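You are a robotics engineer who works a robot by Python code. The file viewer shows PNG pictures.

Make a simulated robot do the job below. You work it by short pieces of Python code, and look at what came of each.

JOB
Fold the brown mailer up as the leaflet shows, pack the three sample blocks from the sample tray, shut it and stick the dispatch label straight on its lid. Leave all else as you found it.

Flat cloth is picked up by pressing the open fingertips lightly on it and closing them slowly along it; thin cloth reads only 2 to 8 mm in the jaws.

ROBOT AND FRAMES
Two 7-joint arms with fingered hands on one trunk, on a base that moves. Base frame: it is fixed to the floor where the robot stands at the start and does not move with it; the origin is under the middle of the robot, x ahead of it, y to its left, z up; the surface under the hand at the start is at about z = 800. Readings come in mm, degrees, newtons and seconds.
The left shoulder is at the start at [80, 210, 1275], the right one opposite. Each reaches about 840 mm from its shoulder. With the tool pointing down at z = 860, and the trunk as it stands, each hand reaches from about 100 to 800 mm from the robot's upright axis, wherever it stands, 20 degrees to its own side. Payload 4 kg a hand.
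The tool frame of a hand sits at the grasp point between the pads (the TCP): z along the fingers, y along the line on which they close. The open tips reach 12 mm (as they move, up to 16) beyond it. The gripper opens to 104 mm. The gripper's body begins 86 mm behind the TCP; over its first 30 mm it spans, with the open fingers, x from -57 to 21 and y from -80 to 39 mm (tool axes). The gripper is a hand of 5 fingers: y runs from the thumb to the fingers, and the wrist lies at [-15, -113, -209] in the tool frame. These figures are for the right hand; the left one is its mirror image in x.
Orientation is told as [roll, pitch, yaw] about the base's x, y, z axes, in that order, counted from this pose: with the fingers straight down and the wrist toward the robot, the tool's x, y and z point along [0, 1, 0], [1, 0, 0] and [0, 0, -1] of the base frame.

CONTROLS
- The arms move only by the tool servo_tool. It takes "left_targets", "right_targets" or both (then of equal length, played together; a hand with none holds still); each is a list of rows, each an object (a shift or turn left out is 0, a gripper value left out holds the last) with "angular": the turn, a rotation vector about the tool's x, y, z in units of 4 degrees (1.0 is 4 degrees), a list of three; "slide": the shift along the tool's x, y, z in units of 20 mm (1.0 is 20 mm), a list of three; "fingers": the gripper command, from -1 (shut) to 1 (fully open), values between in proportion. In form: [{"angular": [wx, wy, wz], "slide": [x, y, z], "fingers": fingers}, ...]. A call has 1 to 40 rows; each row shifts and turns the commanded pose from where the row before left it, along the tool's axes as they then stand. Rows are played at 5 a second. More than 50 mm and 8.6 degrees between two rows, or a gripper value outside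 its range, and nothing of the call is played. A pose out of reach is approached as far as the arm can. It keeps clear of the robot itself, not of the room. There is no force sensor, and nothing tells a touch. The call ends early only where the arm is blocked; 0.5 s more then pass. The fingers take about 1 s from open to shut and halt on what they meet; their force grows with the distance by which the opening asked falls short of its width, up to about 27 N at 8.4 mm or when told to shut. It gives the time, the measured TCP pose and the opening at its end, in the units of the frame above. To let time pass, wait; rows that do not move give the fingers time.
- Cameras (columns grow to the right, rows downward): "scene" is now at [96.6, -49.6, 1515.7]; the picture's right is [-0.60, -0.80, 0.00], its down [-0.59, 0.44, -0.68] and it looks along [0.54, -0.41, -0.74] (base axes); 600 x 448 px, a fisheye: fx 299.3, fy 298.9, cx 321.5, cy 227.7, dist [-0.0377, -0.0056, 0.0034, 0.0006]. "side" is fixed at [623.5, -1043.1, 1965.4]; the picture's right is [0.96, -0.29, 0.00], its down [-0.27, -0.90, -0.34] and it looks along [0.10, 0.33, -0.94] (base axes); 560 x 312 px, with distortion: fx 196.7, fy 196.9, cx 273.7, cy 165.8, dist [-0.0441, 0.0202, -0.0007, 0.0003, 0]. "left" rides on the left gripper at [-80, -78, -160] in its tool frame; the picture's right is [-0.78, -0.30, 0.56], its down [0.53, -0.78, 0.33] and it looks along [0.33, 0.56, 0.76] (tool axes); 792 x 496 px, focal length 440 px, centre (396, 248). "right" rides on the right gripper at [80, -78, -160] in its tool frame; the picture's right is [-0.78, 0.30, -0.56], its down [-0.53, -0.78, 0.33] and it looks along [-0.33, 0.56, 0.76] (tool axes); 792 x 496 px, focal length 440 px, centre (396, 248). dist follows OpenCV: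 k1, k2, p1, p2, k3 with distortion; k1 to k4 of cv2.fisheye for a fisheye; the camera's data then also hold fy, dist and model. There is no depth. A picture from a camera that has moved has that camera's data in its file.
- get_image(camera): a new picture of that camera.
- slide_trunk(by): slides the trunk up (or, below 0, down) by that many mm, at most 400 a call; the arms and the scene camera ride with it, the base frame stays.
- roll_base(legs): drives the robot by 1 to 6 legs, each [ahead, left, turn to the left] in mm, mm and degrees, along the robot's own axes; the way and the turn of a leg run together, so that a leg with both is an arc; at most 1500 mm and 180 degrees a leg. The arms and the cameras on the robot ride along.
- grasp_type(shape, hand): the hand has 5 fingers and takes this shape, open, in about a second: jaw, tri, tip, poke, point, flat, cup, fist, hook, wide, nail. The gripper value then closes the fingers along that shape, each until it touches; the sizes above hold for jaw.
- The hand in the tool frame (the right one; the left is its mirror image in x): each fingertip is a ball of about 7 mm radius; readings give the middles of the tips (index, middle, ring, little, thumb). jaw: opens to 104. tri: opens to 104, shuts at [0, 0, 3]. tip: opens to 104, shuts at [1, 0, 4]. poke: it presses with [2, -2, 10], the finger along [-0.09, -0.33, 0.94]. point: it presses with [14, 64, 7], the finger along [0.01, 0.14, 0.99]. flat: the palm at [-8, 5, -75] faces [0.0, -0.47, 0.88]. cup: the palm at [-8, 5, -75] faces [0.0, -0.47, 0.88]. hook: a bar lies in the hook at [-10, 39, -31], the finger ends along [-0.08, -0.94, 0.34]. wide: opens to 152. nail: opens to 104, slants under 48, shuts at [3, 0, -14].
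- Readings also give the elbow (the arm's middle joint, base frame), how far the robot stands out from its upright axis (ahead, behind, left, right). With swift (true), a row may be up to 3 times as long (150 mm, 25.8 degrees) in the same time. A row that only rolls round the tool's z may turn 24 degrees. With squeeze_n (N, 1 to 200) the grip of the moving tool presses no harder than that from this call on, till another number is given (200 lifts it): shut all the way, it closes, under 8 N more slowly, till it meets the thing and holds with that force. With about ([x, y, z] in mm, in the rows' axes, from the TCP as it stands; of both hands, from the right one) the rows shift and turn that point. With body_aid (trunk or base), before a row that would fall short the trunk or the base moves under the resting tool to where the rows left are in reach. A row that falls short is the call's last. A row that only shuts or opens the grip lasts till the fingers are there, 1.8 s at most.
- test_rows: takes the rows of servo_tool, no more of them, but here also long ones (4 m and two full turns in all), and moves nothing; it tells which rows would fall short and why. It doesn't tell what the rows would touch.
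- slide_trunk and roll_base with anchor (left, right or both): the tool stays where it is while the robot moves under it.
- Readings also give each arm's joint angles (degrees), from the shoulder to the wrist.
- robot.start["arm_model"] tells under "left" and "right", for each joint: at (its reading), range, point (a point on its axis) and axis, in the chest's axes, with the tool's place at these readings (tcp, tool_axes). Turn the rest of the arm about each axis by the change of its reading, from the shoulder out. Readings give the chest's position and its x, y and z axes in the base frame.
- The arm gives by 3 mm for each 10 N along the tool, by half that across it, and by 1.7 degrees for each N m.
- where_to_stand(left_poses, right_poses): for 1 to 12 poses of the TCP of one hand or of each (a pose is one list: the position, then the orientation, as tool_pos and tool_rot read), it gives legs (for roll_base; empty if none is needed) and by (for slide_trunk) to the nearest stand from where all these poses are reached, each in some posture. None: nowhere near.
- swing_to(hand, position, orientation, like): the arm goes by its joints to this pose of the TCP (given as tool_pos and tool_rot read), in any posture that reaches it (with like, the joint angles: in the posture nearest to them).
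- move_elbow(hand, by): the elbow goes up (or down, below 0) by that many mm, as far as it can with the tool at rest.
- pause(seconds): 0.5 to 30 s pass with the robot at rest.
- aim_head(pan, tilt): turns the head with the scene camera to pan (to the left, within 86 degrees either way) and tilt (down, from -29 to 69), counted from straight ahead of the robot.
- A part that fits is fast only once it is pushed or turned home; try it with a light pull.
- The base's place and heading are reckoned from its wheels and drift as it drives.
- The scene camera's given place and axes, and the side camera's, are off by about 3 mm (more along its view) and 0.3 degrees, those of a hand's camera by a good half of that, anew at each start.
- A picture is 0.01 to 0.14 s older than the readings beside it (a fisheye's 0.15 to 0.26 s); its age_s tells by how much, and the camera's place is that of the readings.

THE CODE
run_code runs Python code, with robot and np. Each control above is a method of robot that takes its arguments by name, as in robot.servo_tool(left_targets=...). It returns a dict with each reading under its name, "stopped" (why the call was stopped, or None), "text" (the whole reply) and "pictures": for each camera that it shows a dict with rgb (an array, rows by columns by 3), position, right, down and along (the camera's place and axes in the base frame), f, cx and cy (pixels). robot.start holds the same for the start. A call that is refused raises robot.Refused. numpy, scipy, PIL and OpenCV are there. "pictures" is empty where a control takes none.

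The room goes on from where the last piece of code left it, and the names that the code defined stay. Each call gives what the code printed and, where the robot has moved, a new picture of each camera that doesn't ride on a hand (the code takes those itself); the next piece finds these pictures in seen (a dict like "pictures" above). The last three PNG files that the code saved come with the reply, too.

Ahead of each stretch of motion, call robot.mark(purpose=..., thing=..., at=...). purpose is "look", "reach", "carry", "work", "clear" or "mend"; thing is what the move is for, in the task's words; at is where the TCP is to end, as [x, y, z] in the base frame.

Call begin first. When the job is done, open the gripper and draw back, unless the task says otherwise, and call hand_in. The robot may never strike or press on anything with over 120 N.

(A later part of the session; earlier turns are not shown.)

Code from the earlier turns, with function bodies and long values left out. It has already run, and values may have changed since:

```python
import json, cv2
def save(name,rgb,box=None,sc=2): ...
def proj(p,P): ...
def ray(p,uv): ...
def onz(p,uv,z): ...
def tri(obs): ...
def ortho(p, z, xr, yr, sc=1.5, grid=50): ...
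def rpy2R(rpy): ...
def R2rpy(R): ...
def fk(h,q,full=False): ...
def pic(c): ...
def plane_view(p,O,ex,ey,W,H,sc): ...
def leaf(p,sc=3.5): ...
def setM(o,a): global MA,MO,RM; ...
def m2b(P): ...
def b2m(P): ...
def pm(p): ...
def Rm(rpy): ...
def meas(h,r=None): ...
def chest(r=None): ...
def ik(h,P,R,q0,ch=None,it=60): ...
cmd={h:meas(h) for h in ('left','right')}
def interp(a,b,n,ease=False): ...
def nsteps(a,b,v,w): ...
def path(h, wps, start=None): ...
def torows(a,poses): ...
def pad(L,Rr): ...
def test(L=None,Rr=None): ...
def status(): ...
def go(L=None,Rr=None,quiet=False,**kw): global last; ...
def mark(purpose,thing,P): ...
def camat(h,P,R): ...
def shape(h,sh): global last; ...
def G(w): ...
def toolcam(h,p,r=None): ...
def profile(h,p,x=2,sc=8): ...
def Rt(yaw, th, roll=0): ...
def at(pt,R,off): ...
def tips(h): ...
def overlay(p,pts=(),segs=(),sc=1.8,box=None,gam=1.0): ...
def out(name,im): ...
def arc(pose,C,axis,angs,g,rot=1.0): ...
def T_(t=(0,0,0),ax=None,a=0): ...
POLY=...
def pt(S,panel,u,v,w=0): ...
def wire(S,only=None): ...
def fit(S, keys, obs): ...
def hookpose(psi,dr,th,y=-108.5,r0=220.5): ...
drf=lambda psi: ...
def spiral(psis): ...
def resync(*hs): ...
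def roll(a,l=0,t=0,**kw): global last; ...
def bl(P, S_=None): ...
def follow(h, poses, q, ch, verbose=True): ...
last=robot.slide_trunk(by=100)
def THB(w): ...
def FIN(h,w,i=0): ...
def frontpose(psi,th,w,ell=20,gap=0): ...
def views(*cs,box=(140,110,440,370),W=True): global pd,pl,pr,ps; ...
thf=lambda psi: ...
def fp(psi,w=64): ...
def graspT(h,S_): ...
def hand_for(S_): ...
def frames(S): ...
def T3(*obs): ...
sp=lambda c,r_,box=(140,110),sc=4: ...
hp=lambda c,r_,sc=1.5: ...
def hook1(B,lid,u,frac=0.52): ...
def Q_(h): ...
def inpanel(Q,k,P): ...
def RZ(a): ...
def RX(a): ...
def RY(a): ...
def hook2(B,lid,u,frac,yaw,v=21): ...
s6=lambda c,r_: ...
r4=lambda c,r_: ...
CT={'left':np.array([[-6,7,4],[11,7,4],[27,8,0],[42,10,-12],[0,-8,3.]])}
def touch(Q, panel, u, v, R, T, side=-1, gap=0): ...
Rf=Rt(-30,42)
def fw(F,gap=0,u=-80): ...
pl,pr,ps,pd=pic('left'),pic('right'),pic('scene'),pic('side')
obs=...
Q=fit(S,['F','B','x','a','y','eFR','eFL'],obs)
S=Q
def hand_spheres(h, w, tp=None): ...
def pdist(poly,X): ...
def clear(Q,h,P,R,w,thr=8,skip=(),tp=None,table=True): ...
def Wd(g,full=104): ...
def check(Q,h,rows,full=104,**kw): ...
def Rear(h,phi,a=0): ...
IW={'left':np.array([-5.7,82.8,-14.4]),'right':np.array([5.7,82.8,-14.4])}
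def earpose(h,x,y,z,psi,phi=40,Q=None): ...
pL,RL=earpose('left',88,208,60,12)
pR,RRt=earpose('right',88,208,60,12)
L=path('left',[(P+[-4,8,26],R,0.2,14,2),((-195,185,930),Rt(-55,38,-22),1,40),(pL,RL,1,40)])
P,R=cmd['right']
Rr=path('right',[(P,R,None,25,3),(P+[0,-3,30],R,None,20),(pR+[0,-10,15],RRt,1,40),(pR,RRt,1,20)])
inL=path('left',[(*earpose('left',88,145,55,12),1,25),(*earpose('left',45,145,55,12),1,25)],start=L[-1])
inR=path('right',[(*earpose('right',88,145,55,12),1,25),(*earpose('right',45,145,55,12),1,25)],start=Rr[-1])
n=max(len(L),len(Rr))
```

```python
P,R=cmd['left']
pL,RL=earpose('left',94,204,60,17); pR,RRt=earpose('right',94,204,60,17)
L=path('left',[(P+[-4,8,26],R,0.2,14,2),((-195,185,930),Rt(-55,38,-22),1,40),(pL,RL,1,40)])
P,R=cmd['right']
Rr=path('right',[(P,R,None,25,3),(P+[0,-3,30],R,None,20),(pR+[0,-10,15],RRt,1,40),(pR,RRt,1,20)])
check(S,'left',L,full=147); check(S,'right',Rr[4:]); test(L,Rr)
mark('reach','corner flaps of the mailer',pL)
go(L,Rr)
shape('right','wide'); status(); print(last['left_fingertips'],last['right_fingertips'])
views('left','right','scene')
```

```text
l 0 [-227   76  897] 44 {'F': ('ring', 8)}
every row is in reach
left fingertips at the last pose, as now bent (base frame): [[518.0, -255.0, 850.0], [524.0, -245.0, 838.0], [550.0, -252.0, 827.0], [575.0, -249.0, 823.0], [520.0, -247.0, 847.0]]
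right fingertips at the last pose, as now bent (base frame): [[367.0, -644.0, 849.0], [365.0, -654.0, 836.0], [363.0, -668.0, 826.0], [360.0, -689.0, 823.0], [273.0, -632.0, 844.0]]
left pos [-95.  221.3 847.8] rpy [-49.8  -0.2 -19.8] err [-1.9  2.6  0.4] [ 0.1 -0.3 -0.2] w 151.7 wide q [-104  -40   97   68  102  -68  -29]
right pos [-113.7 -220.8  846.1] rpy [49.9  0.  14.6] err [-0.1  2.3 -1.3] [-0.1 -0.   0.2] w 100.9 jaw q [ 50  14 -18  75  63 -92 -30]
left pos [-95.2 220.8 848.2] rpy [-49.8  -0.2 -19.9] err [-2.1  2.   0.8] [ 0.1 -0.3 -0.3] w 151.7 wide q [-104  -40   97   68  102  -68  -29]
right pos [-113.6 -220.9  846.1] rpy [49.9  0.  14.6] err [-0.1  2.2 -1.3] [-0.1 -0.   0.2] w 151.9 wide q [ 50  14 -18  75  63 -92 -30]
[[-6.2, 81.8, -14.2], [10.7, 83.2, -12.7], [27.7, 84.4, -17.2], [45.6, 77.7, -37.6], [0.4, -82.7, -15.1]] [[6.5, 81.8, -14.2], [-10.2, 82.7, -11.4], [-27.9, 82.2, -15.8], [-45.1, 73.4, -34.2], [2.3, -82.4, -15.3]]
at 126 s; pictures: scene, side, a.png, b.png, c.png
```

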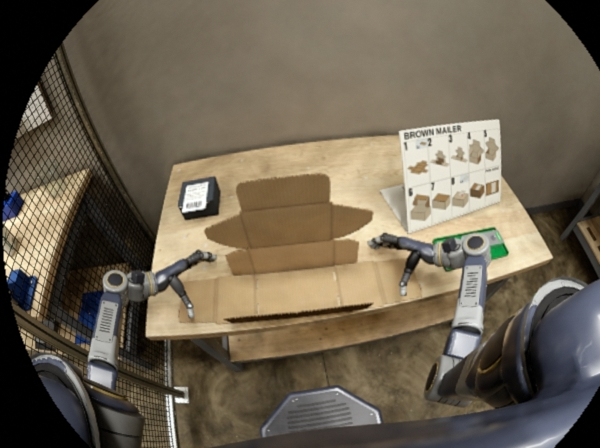

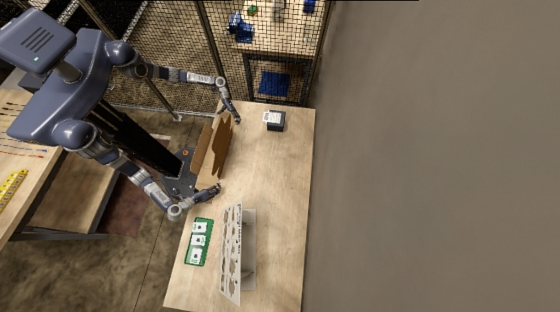

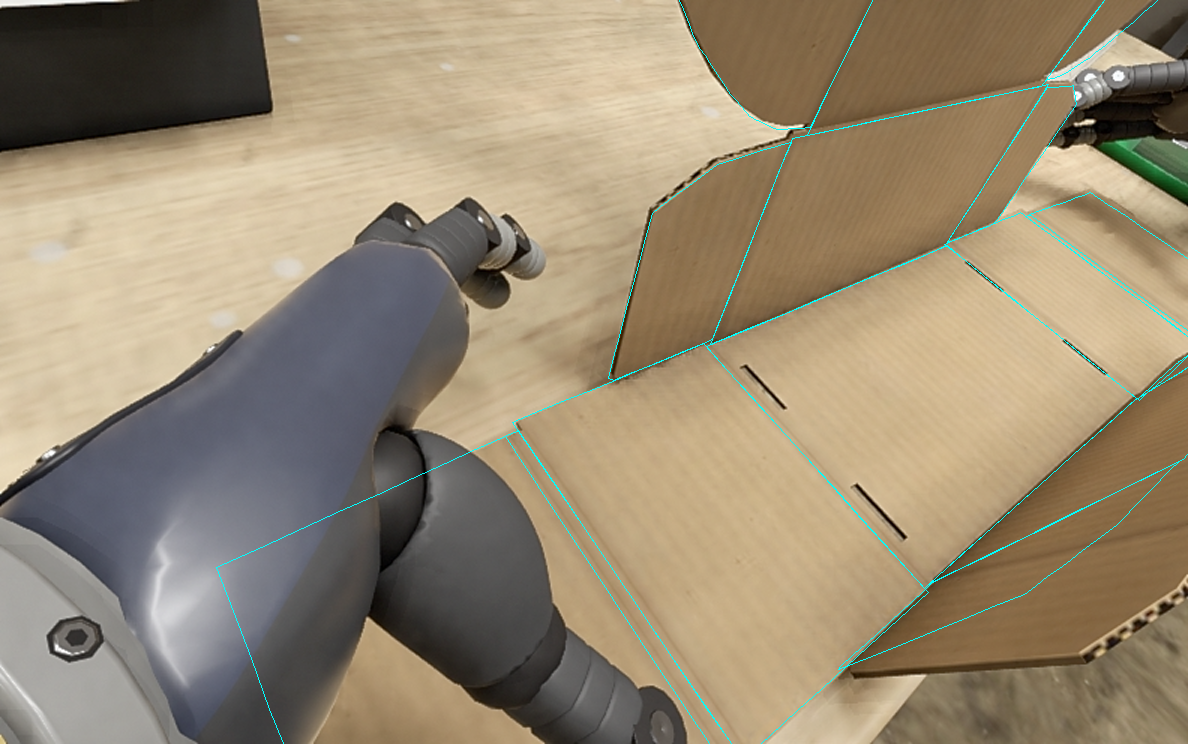

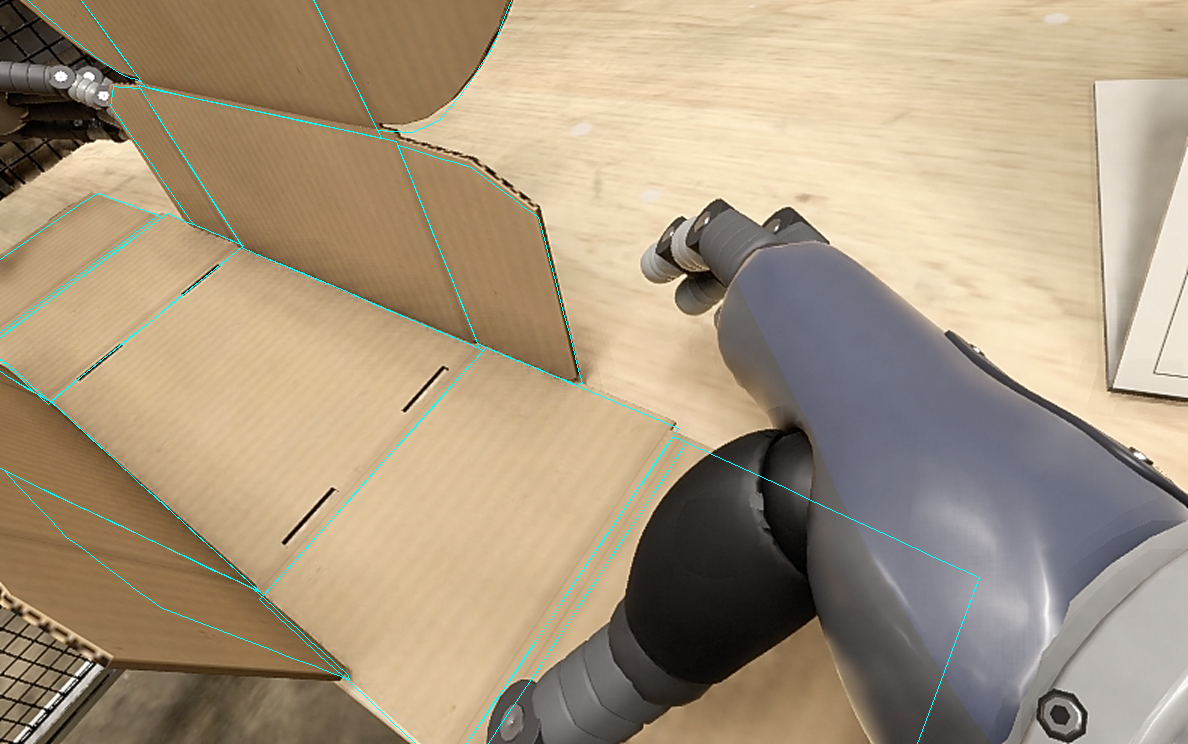

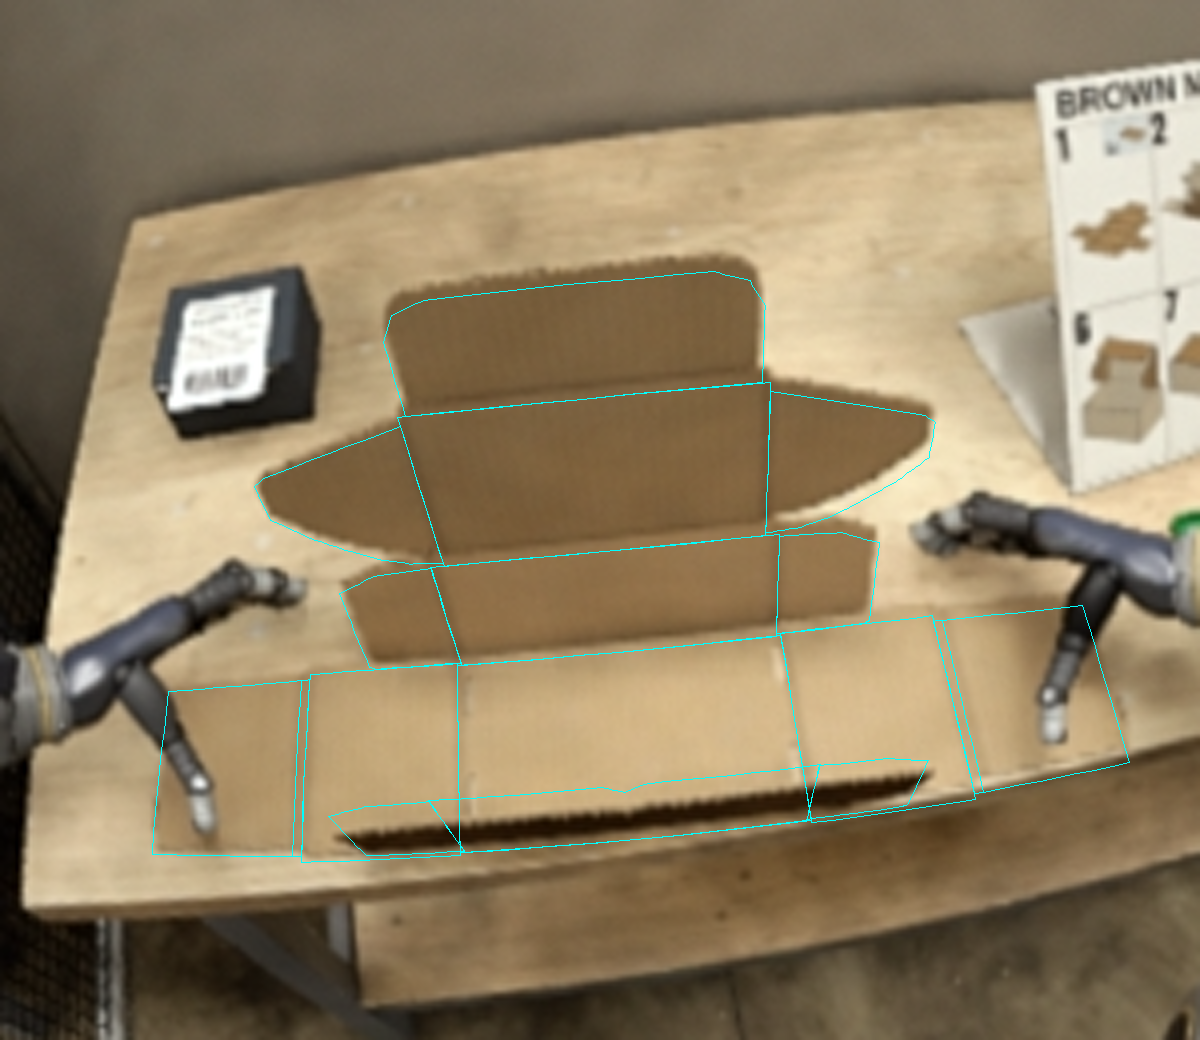

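```python
obs=[(pr,'eFR',(-85,-62.5),hp(108,661)),(pr,'eFR',(-6,-62.5),hp(338,676)),(pr,'eBR',(85,-62.5),hp(539,208)),(pr,'eBR',(98.5,-37),hp(474,158)),(pr,'sR',(68.3,-104),hp(676,425)),
 (pl,'eFL',(-85,62.5),hp(1086,658)),(pl,'eFL',(-6,62.5),hp(855,675)),(pl,'eBL',(85,62.5),hp(651,210)),(pl,'eBL',(98.5,37),hp(714,160)),(pl,'sL',(68.3,104),hp(517,424))]
S=fit(S,['F','B','x','a','y'],obs)
CT['left']=np.array([[-6,5,3.6],[10,4,3.2],[27,7,0],[42,9,-12],[0,-5,2.]])
def fw(F,gap=0,u=-78,v=15): 
    Q=dict(S); Q['F']=F; return touch(Q,'F',u,v,Rf,CT['left'],gap=gap)
p0=fw(S['F'],20)
P,R=cmd['left']
L=path('left',[((-175,245,880),Rt(-62,38,-30),-1,35),((-262,165,890),Rt(-42,42,-10),-1,35),((-268,70,875),Rf,-1,35),(p0,Rf,-1,30)])
Rv=Rear('right',84,S['a'])
Rr=path('right',[(bl([0,-216,40]),Rv,G(80)*0+80/152*2-1,25),(bl([0,-212,15]),Rv,None,15),(bl([0,-212,6]),Rv,None,9)])
print(len(L),len(Rr))
check(S,'left',[(p,r_,max(g,1-i*0.2)) for i,(p,r_,g) in enumerate(L)],full=152)
check(dict(S,F=128),'right',Rr,full=152,skip=('sR','tR','rR'),table=False)
L2=path('left',[(fw(F),Rf,-1,22) for F in (78,92,106,118,126)],start=L[-1])
test(L+L2,Rr)
```

```text
{'F': 76.3, 'B': 81.2, 'x': -117.6, 'a': -2.2, 'y': -1.0} res [ 4.2  3.5  5.8  4.6  1.7  2.5  1.5  2.7  0.1  1.  -4.1  2.2 -5.4  3.6
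 -2.3  2.3 -1.4  2.2 -1.7  3.5]
17 9
every row is in reach
left fingertips at the last pose, as now bent (base frame): [[406.0, -453.0, 940.0], [420.0, -444.0, 940.0], [433.0, -433.0, 944.0], [437.0, -407.0, 956.0], [340.0, -349.0, 831.0]]
right fingertips at the last pose, as now bent (base frame): [[388.0, -661.0, 821.0], [381.0, -675.0, 817.0], [373.0, -691.0, 819.0], [357.0, -704.0, 836.0], [239.0, -589.0, 821.0]]
at 126 s; pictures: scene, side
```

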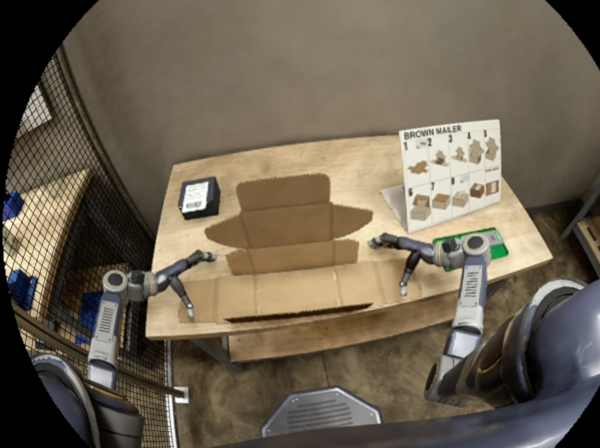

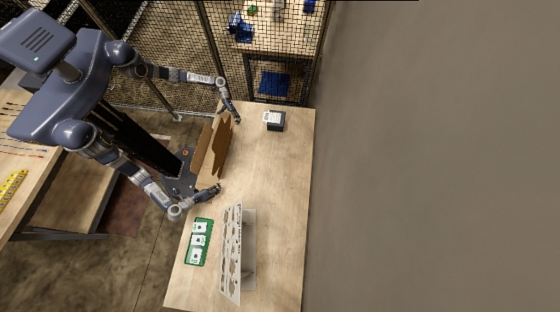

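```python
obs2=obs+[(pl,'dL',(3,0),hp(807,127)),(pr,'dR',(3,0),hp(380,125)),(pl,'eBL',(6,62.5),hp(612,376)),(pr,'eBR',(6,-62.5),hp(578,378))]
Q=fit(S,['F','B','x','a','y','z'],obs2)
Q=fit(S,['F','B','x','a','y','z','eFL','eFR','eBL','eBR'],obs2)
Q['lid']=4
out('a.png',overlay(pl,segs=wire(Q),sc=3,box=(380,0,792,300)))
out('b.png',overlay(pr,segs=wire(Q),sc=3,box=(0,0,412,300)))
```

```text
{'F': 76.5, 'B': 81.7, 'x': -117.5, 'a': -2.2, 'y': -1.1, 'z': 803.1} res [ 0.1  0.9  3.7  3.4 -0.3 -0.2 -1.  -0.1 -0.3 -0.9 -0.1 -0.8 -3.3  2.2
 -0.1 -0.5  1.3 -0.8 -1.2  1.3  0.8 -3.4 -1.  -2.3 -0.7  2.7  0.5  0.6]
{'F': 76.3, 'B': 81.6, 'x': -118.2, 'a': -2.3, 'y': -1.2, 'z': 803.1, 'eFL': 0.4, 'eFR': 1.4, 'eBL': -0.7, 'eBR': -1.0} res [-0.2 -0.1  4.   2.2  0.5 -0.1 -0.7  0.3 -0.9  0.6  0.4 -0.3 -3.3  2.
 -0.6 -1.1  1.2 -1.  -0.6  1.5  1.4 -3.2 -1.4 -1.5 -0.8  2.2  0.9  0.8]
at 126 s; pictures: a.png, b.png
```

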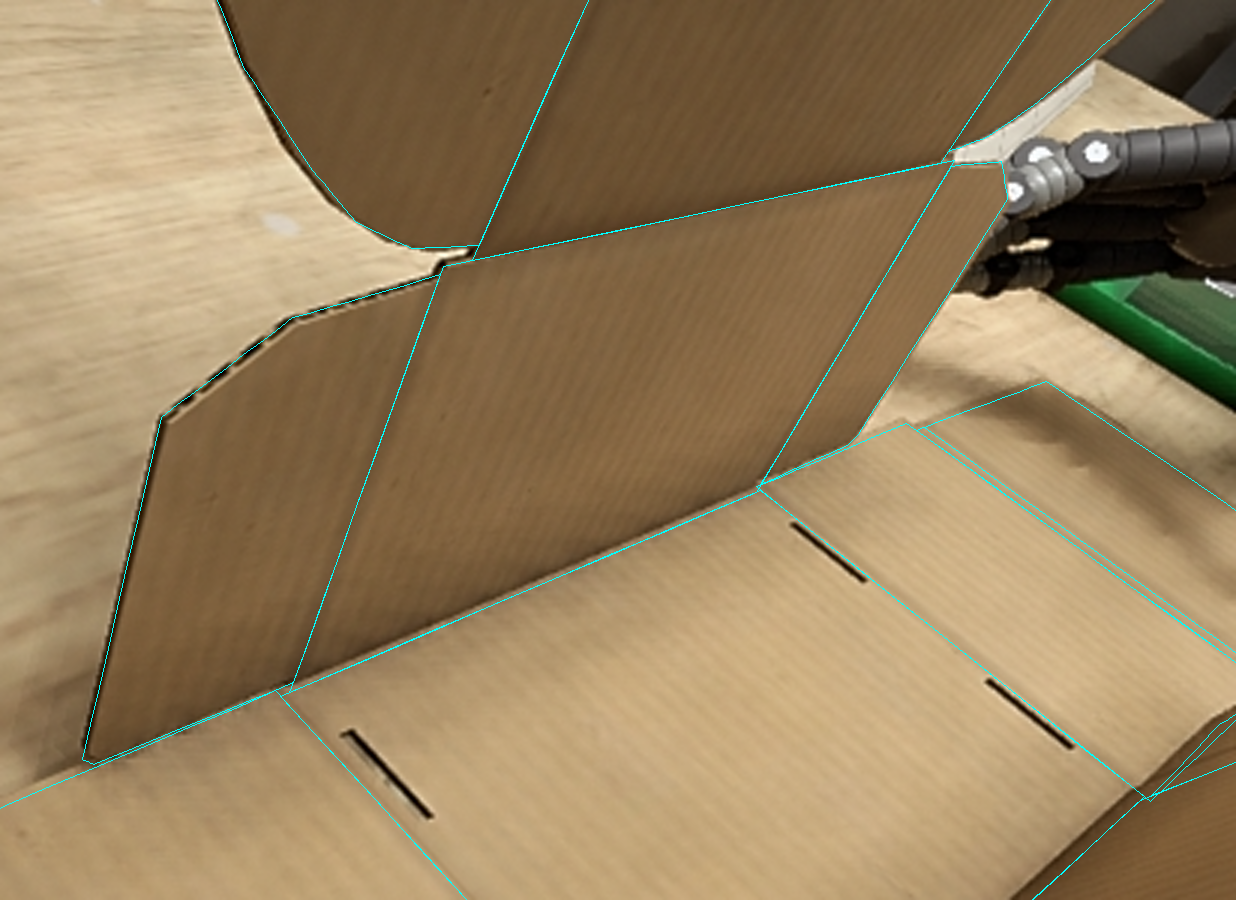

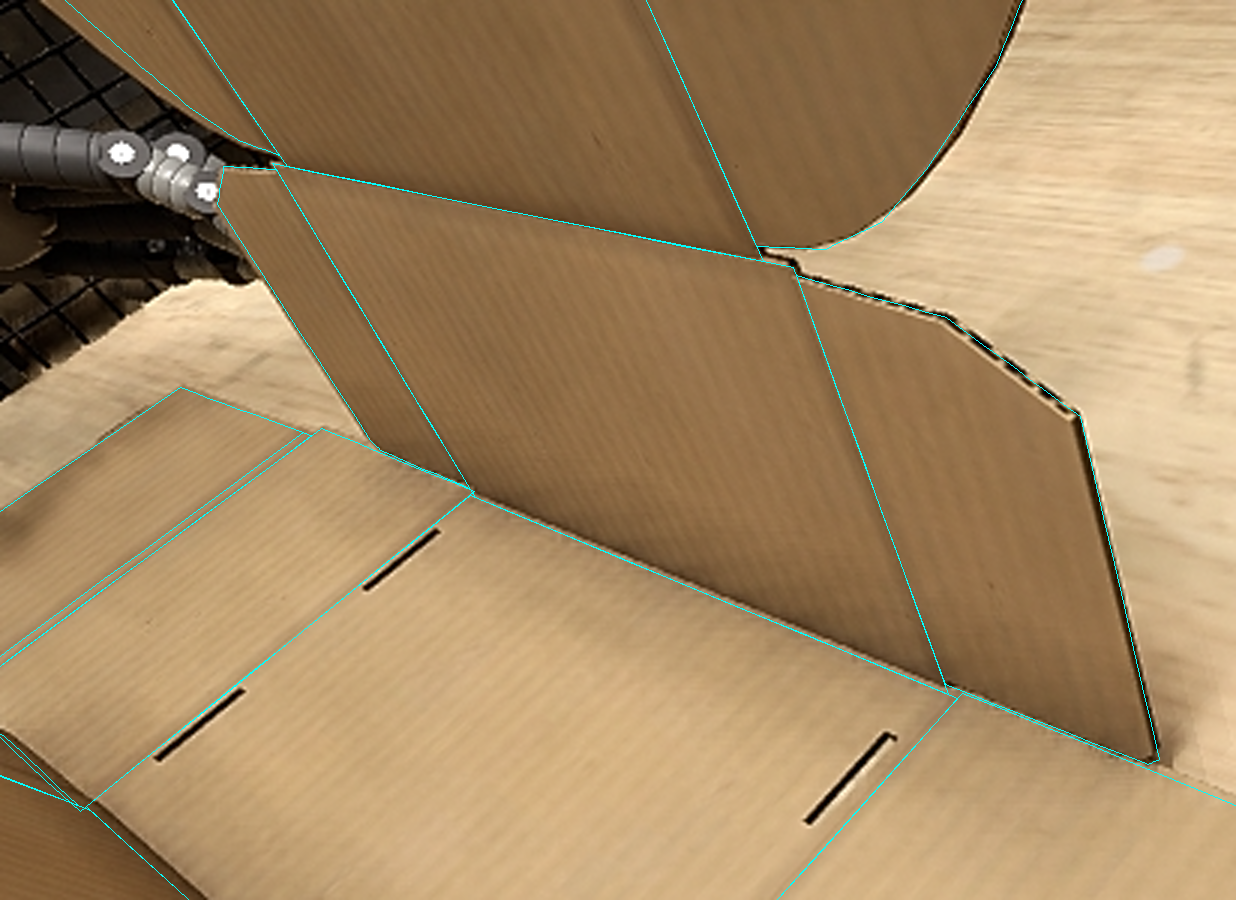

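```python
S.update(F=76.4,B=82,x=-117.5,a=-2.2,y=-1.1,z=802)
p0=fw(S['F'],22)
P,R=cmd['left']
L=path('left',[((-175,245,880),Rt(-62,38,-30),-1,35),((-262,165,890),Rt(-42,42,-10),-1,35),((-268,70,875),Rf,-1,35),(p0,Rf,-1,30)])
L=[(p,r_,max(-1,min(g,1-(i+1)*0.35))) for i,(p,r_,g) in enumerate(L)]
Rv=Rear('right',84,S['a'])
Rr=path('right',[(bl([0,-216,38]),Rv,80/152*2-1,25),(bl([0,-212,16]),Rv,None,15),(bl([0,-212,5]),Rv,None,6)])
mark('mend','front wall of the mailer',p0)
go(L,Rr); print(last['left_fingertips'],last['right_fingertips']); print(tips('right').round(1)); print(inpanel(S,'F',tips('left')).round(1))
views('left','right','scene')
```

```text
left pos [-253.9   20.3  865.9] rpy [ -0.  -41.9 -30.1] err [-2.3  1.3  0.2] [ 0.1  0.1 -0.1] w 0.0 wide q [  14  -51  -16  109  107  -32 -131]
right pos [-125.4 -210.9  815.2] rpy [ 6.  -1.5 -2.2] err [0.2 2.  8.2] [-0.1 -1.5 -0. ] w 77.9 wide q [ 45 -12 -30 107   9 -61 -15]
[[-7.5, 3.0, 4.0], [10.4, 1.3, 2.3], [26.7, 4.7, -0.1], [43.0, 5.9, -11.7], [0.5, -1.2, 1.2]] [[6.0, 47.0, 3.6], [-10.7, 46.4, 3.8], [-28.0, 47.7, -1.1], [-42.5, 44.4, -12.7], [-0.9, -47.8, 2.8]]
[[ -78.2 -206.4  813.5]
 [ -79.3 -222.9  811.5]
 [ -78.8 -240.7  814.6]
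 [ -83.  -256.2  824.5]
 [-173.1 -209.7  811.1]]
[[-77.6   7.2 -53. ]
 [-76.2  24.2 -46.9]
 [-78.2  38.2 -37.8]
 [-87.   55.8 -34. ]
 [-77.   16.7 -53.9]]
at 131 s; pictures: scene, side, a.png, b.png, c.png
```

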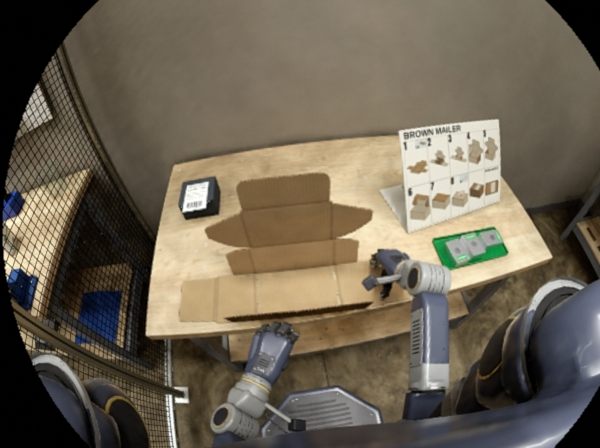

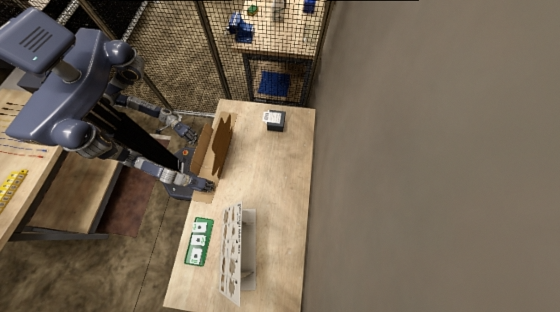

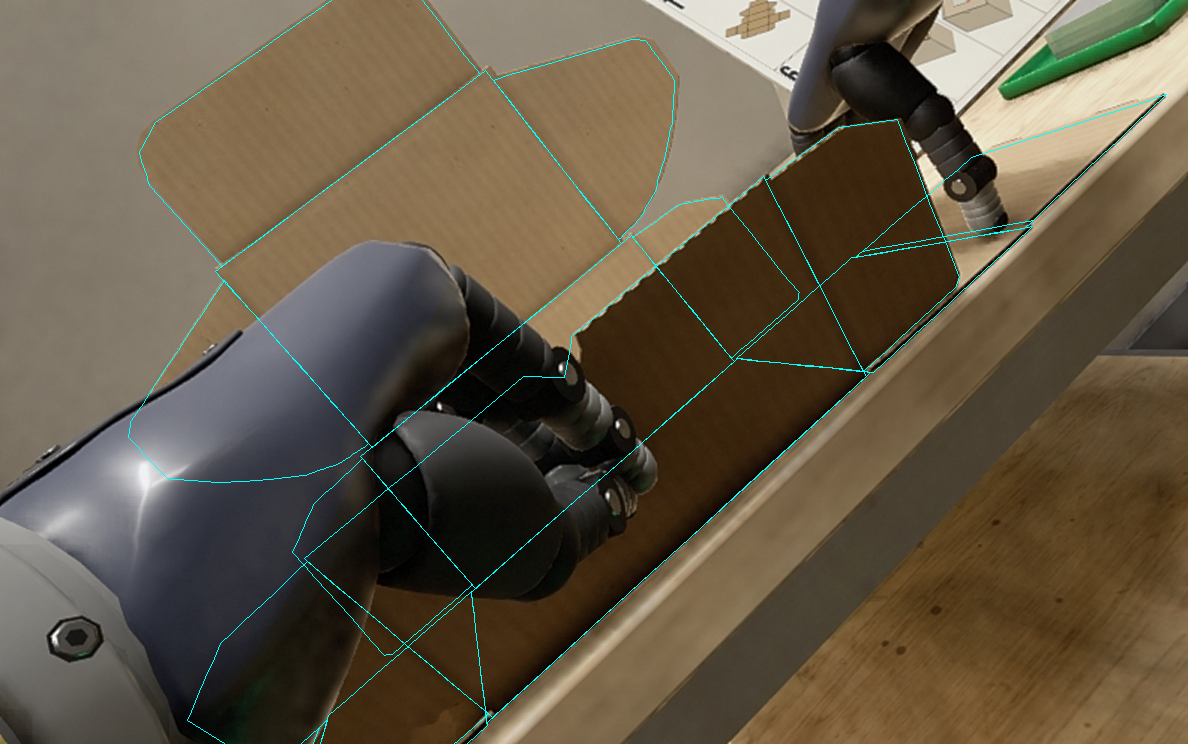

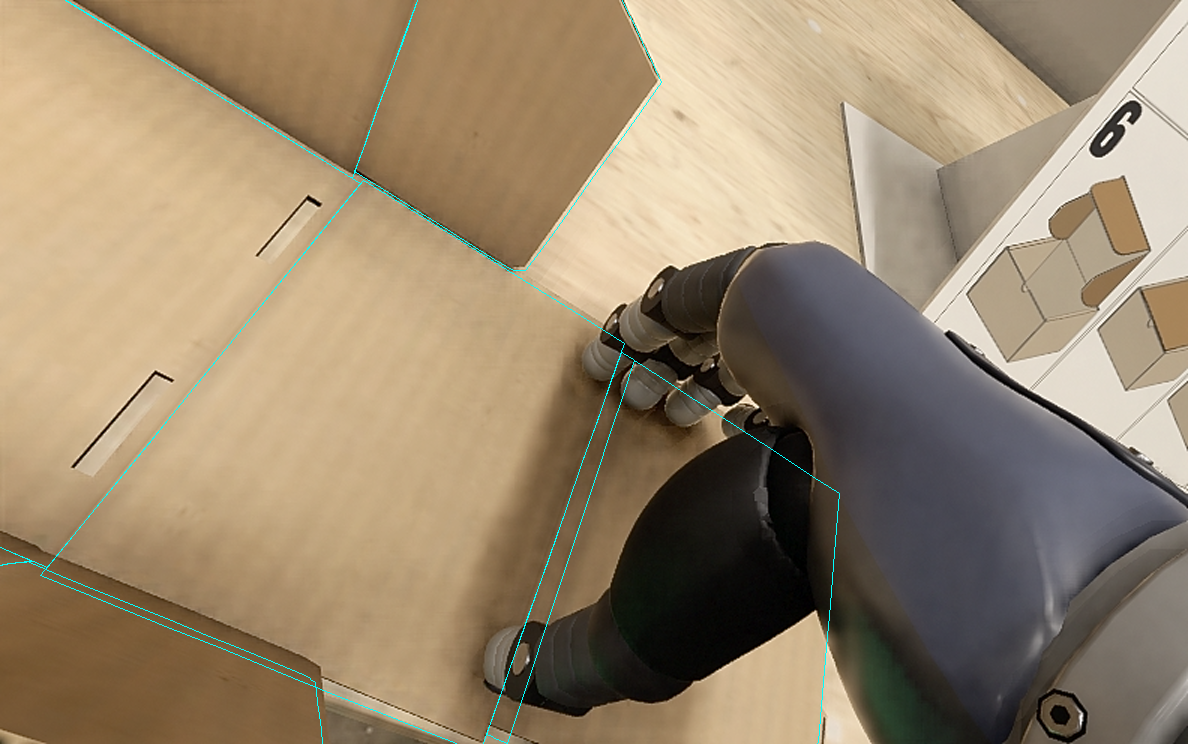

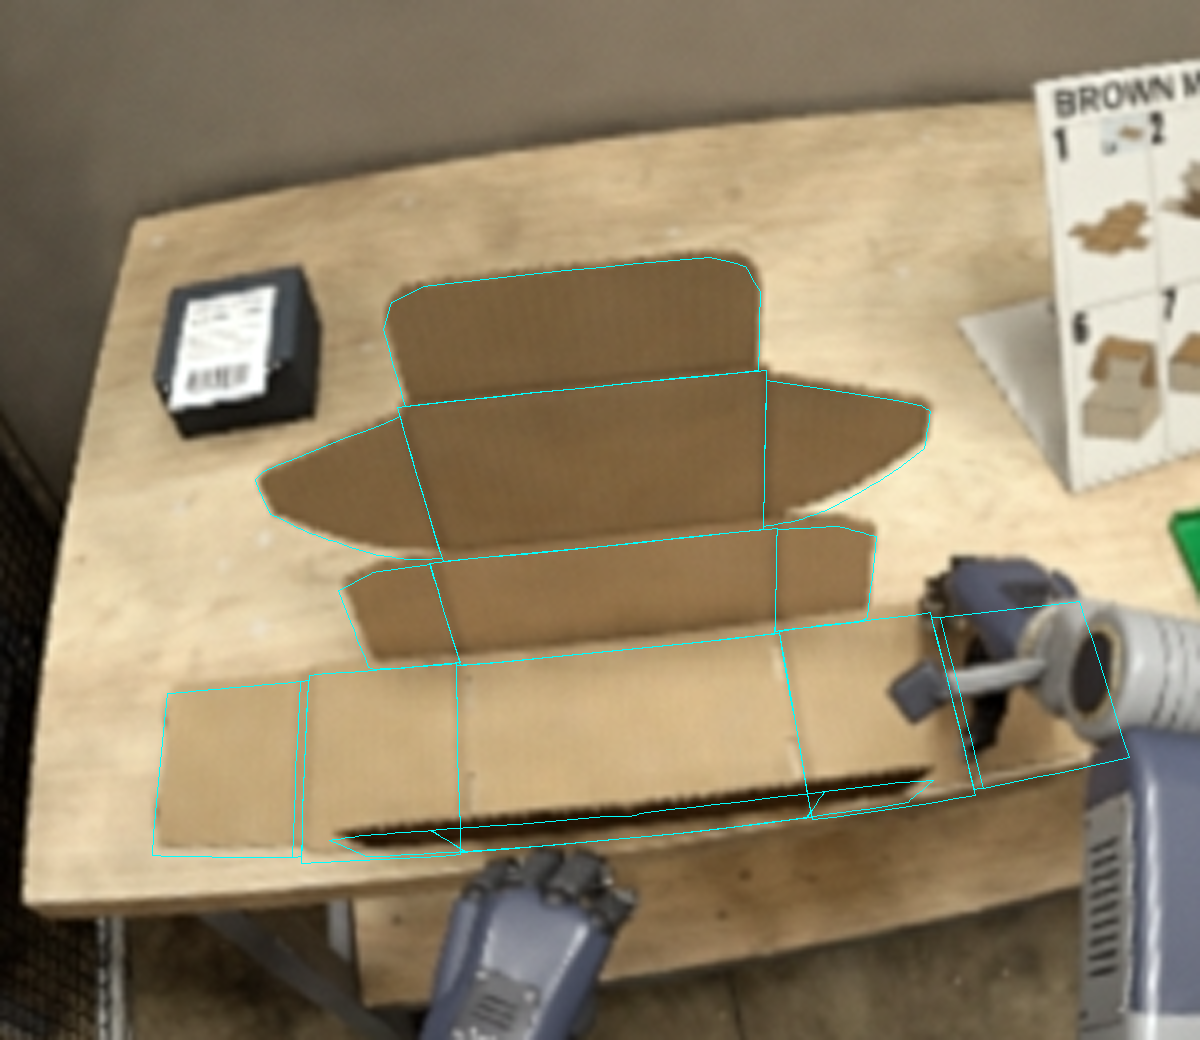

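```python
CT['left']=np.array(last['left_fingertips'])
L2=path('left',[(fw(F,-2.5),Rf,-1,24) for F in (78,92,106,118,127)])
mark('mend','front wall of the mailer',L2[-1][0])
go(L2); print(last['left_fingertips'])
S['F']=127
views('left','right')
```

```text
left pos [-150.1   17.   875.5] rpy [  0.2 -42.  -30. ] err [-0.9  1.9  1.6] [ 0.1 -0.1  0.1] w 0.0 wide q [  6 -28 -18 105  84 -18 -96]
right pos [-125.1 -212.9  813.9] rpy [ 6.  -0.7 -2.4] err [0.5 0.1 6.9] [-0.  -0.7 -0.2] w 80.2 wide q [ 45 -11 -30 107   9 -62 -14]
[[-6.8, 4.2, 4.1], [11.6, 2.7, 2.6], [27.5, 0.9, -1.6], [43.0, 5.9, -11.7], [0.1, 0.5, 0.4]]
at 133 s; pictures: scene, side, a.png, b.png
```

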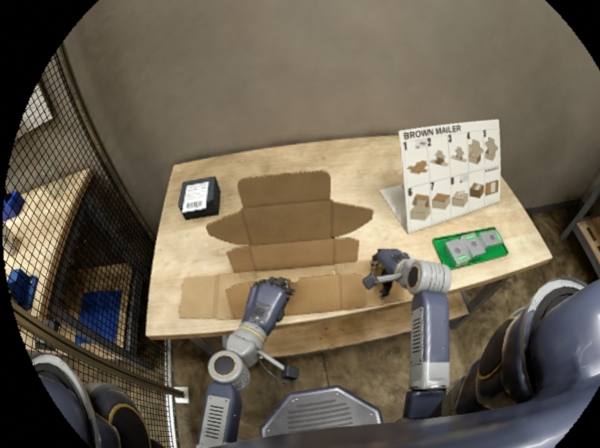

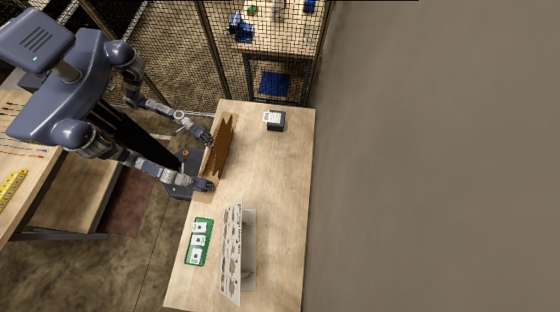

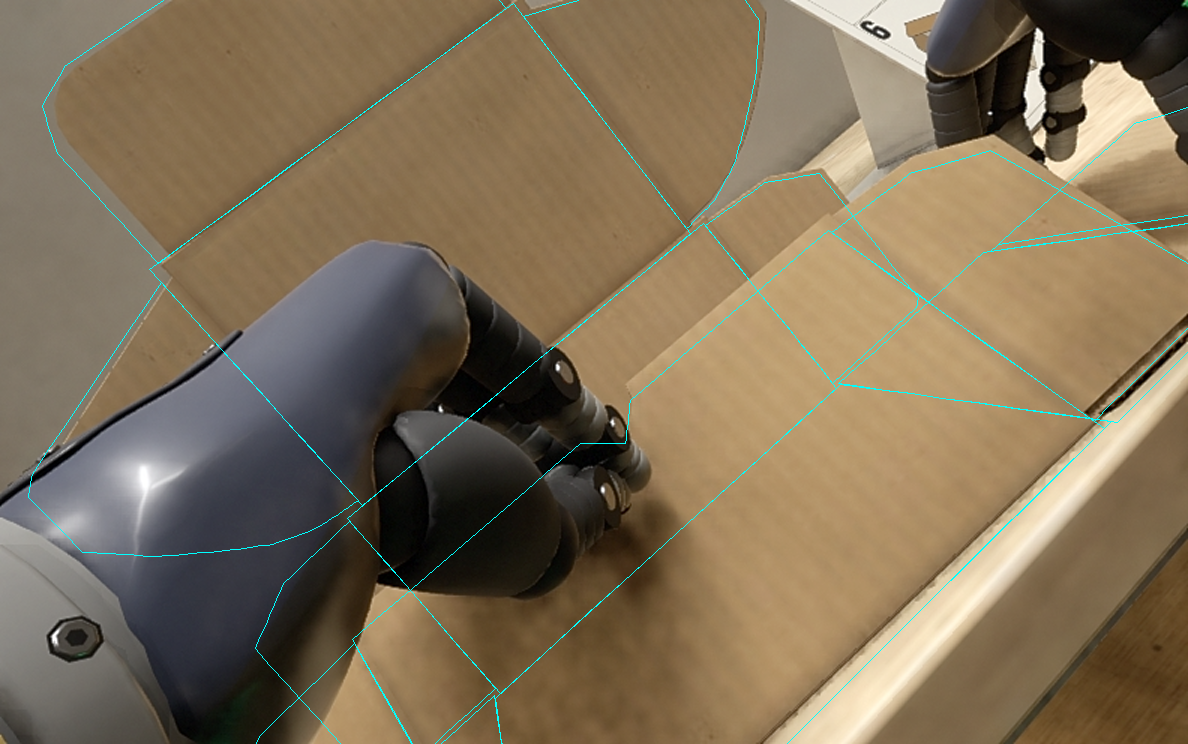

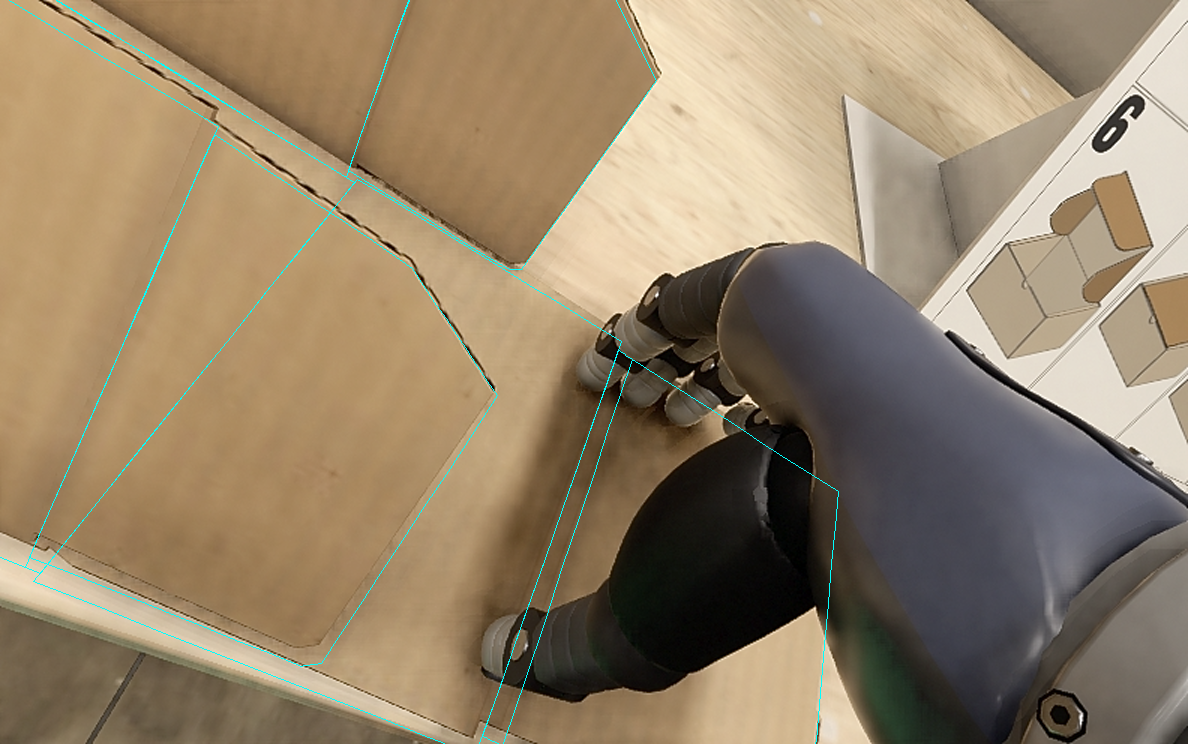

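```python
obs=[(pr,'eFR',(-85,-62.5),hp(494,388)),(pr,'eFR',(-98.5,-37),hp(407,255)),(pr,'eFR',(-6,-62.5),hp(320,641)),(pr,'eFR',(-3,0),hp(34,535)),(pr,'eBR',(85,-62.5),hp(660,74)),(pr,'eBR',(6,-62.5),hp(526,263)),(pr,'sR',(-68.3,-104),hp(480,721)),
 (pl,'F',(-102.5,-11),hp(628,385)),(pl,'eFR',(-85,-62.5),hp(993,135)),(pl,'eFR',(-98.5,-37),hp(912,157)),(pl,'eFR',(-3,0),hp(1088,413)),(pl,'eBR',(85,-62.5),hp(826,170)),(pl,'lid',(130.5,96.7),hp(162,264))]
Q=fit(S,['F','B','x','a','y','z'],obs)
print(inpanel(Q,'F',tips('left')).round(1))
```

```text
{'F': 121.4, 'B': 82.2, 'x': -111.6, 'a': -2.7, 'y': -0.9, 'z': 802.2} res [ 3.1  4.5  0.9  4.8  3.6  2.   4.7 -1.2  0.5 -1.1  0.2 -1.4 -1.4 10.3
 -5.3  2.7 -3.5  2.1 -3.7  1.6 -8.   4.6 -7.5  2.6 -4.4  3.4]
[[-77.7   7.3 -13.1]
 [-81.2  24.6  -7.6]
 [-84.7  40.7  -5.6]
 [-96.3  55.8  -7.6]
 [-77.1  15.8 -14.5]]
at 133 s; pictures: none, as the robot has not moved
```

```python
Q=fit(S,['F','B','x','a','y','z','p','q'],obs)
print(inpanel(Q,'F',tips('left')).round(1))
out('a.png',overlay(pl,segs=wire(Q),sc=1.5,gam=0.8)); out('b.png',overlay(ps,segs=wire(Q),sc=4,box=(140,110,440,370)))
```

```text
{'F': 121.1, 'B': 82.2, 'x': -112.4, 'a': -2.4, 'y': -0.4, 'z': 802.9, 'p': -0.5, 'q': 0.5} res [ 4.   4.4  2.4  4.9  3.4  1.8  3.3 -0.8 -1.3  0.  -2.  -1.1 -1.7  9.4
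 -5.9  0.7 -3.4  2.3 -3.6  1.3 -8.1  4.  -7.3  4.5 -3.4  1.6]
[[-76.9   7.6 -11.9]
 [-80.3  24.9  -6.3]
 [-83.8  40.9  -4.1]
 [-95.3  56.2  -6. ]
 [-76.3  16.1 -13.2]]
at 133 s; pictures: a.png, b.png
```

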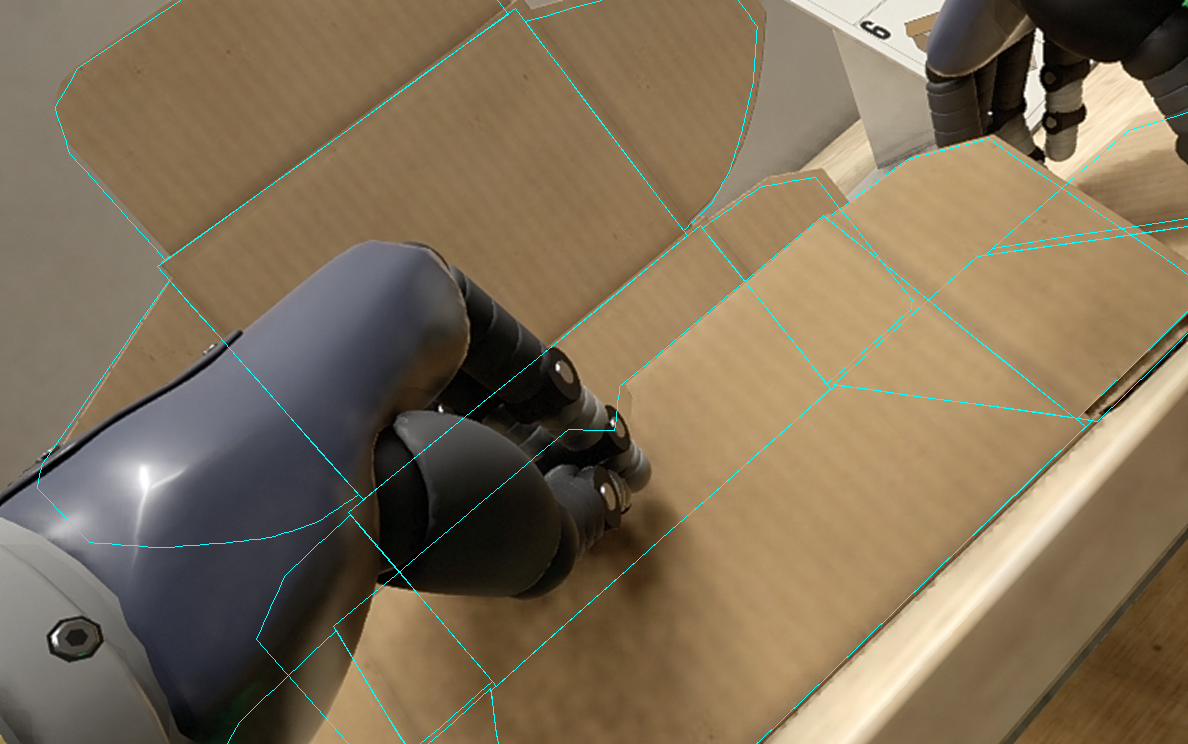

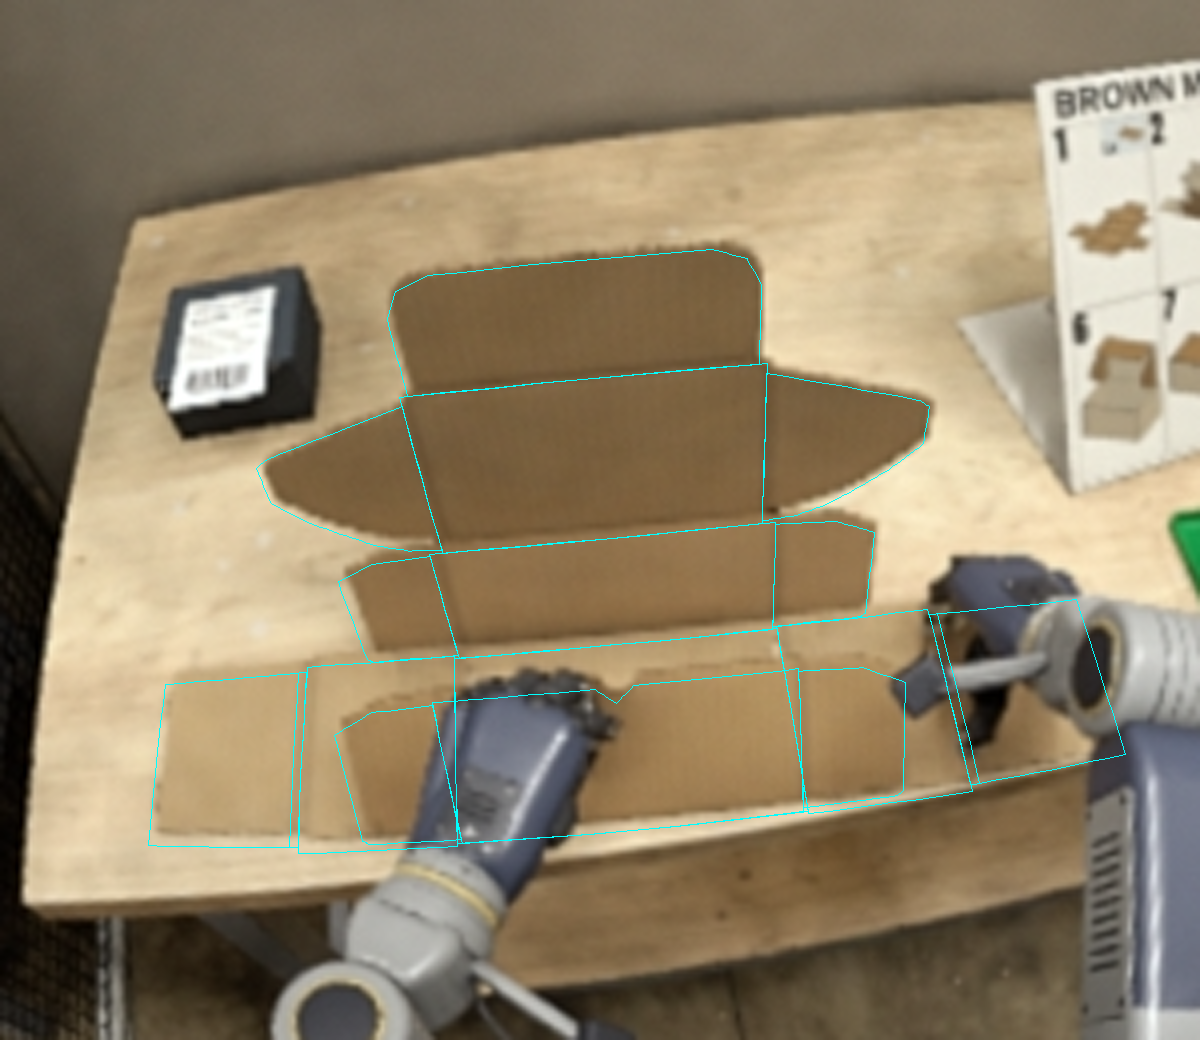

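```python
S.update(x=-112,a=-3,y=-0.9,z=802,F=122)
P,R=cmd['left']
C=pt(S,'F',0,0); ax=frames(S)['base'][:3,1]
fwd=arc((P,R),C,ax,[7],-1,rot=0); back=arc((P,R),C,ax,[-6,-20,-36],-1,rot=0)
L=path('left',[(fwd[0][0],R,-1,12,2)]+[(p[0],R,-1,25) for p in back]+[(back[-1][0]+[-28,45,2],R,-1,30)])
mark('mend','front wall of the mailer',L[-1][0])
go(L); print(last['left_fingertips'])
S.update(F=88)
views('left','right','scene')
```

```text
left pos [-225.9   65.8  879.4] rpy [  0.1 -42.1 -30.2] err [-1.1  3.2  0.5] [ 0.  -0.1 -0.1] w 0.0 wide q [   7  -46   -6  112  102  -32 -117]
right pos [-124.6 -212.8  813.9] rpy [ 6.  -0.8 -2.4] err [1.1 0.1 6.9] [-0.  -0.8 -0.2] w 79.2 wide q [ 45 -11 -30 107   9 -61 -14]
[[-6.8, 4.2, 4.1], [11.6, 2.7, 2.6], [26.8, 2.9, 0.5], [43.0, 5.9, -11.7], [0.1, 0.5, 0.4]]
at 135 s; pictures: scene, side, a.png, b.png, c.png
```

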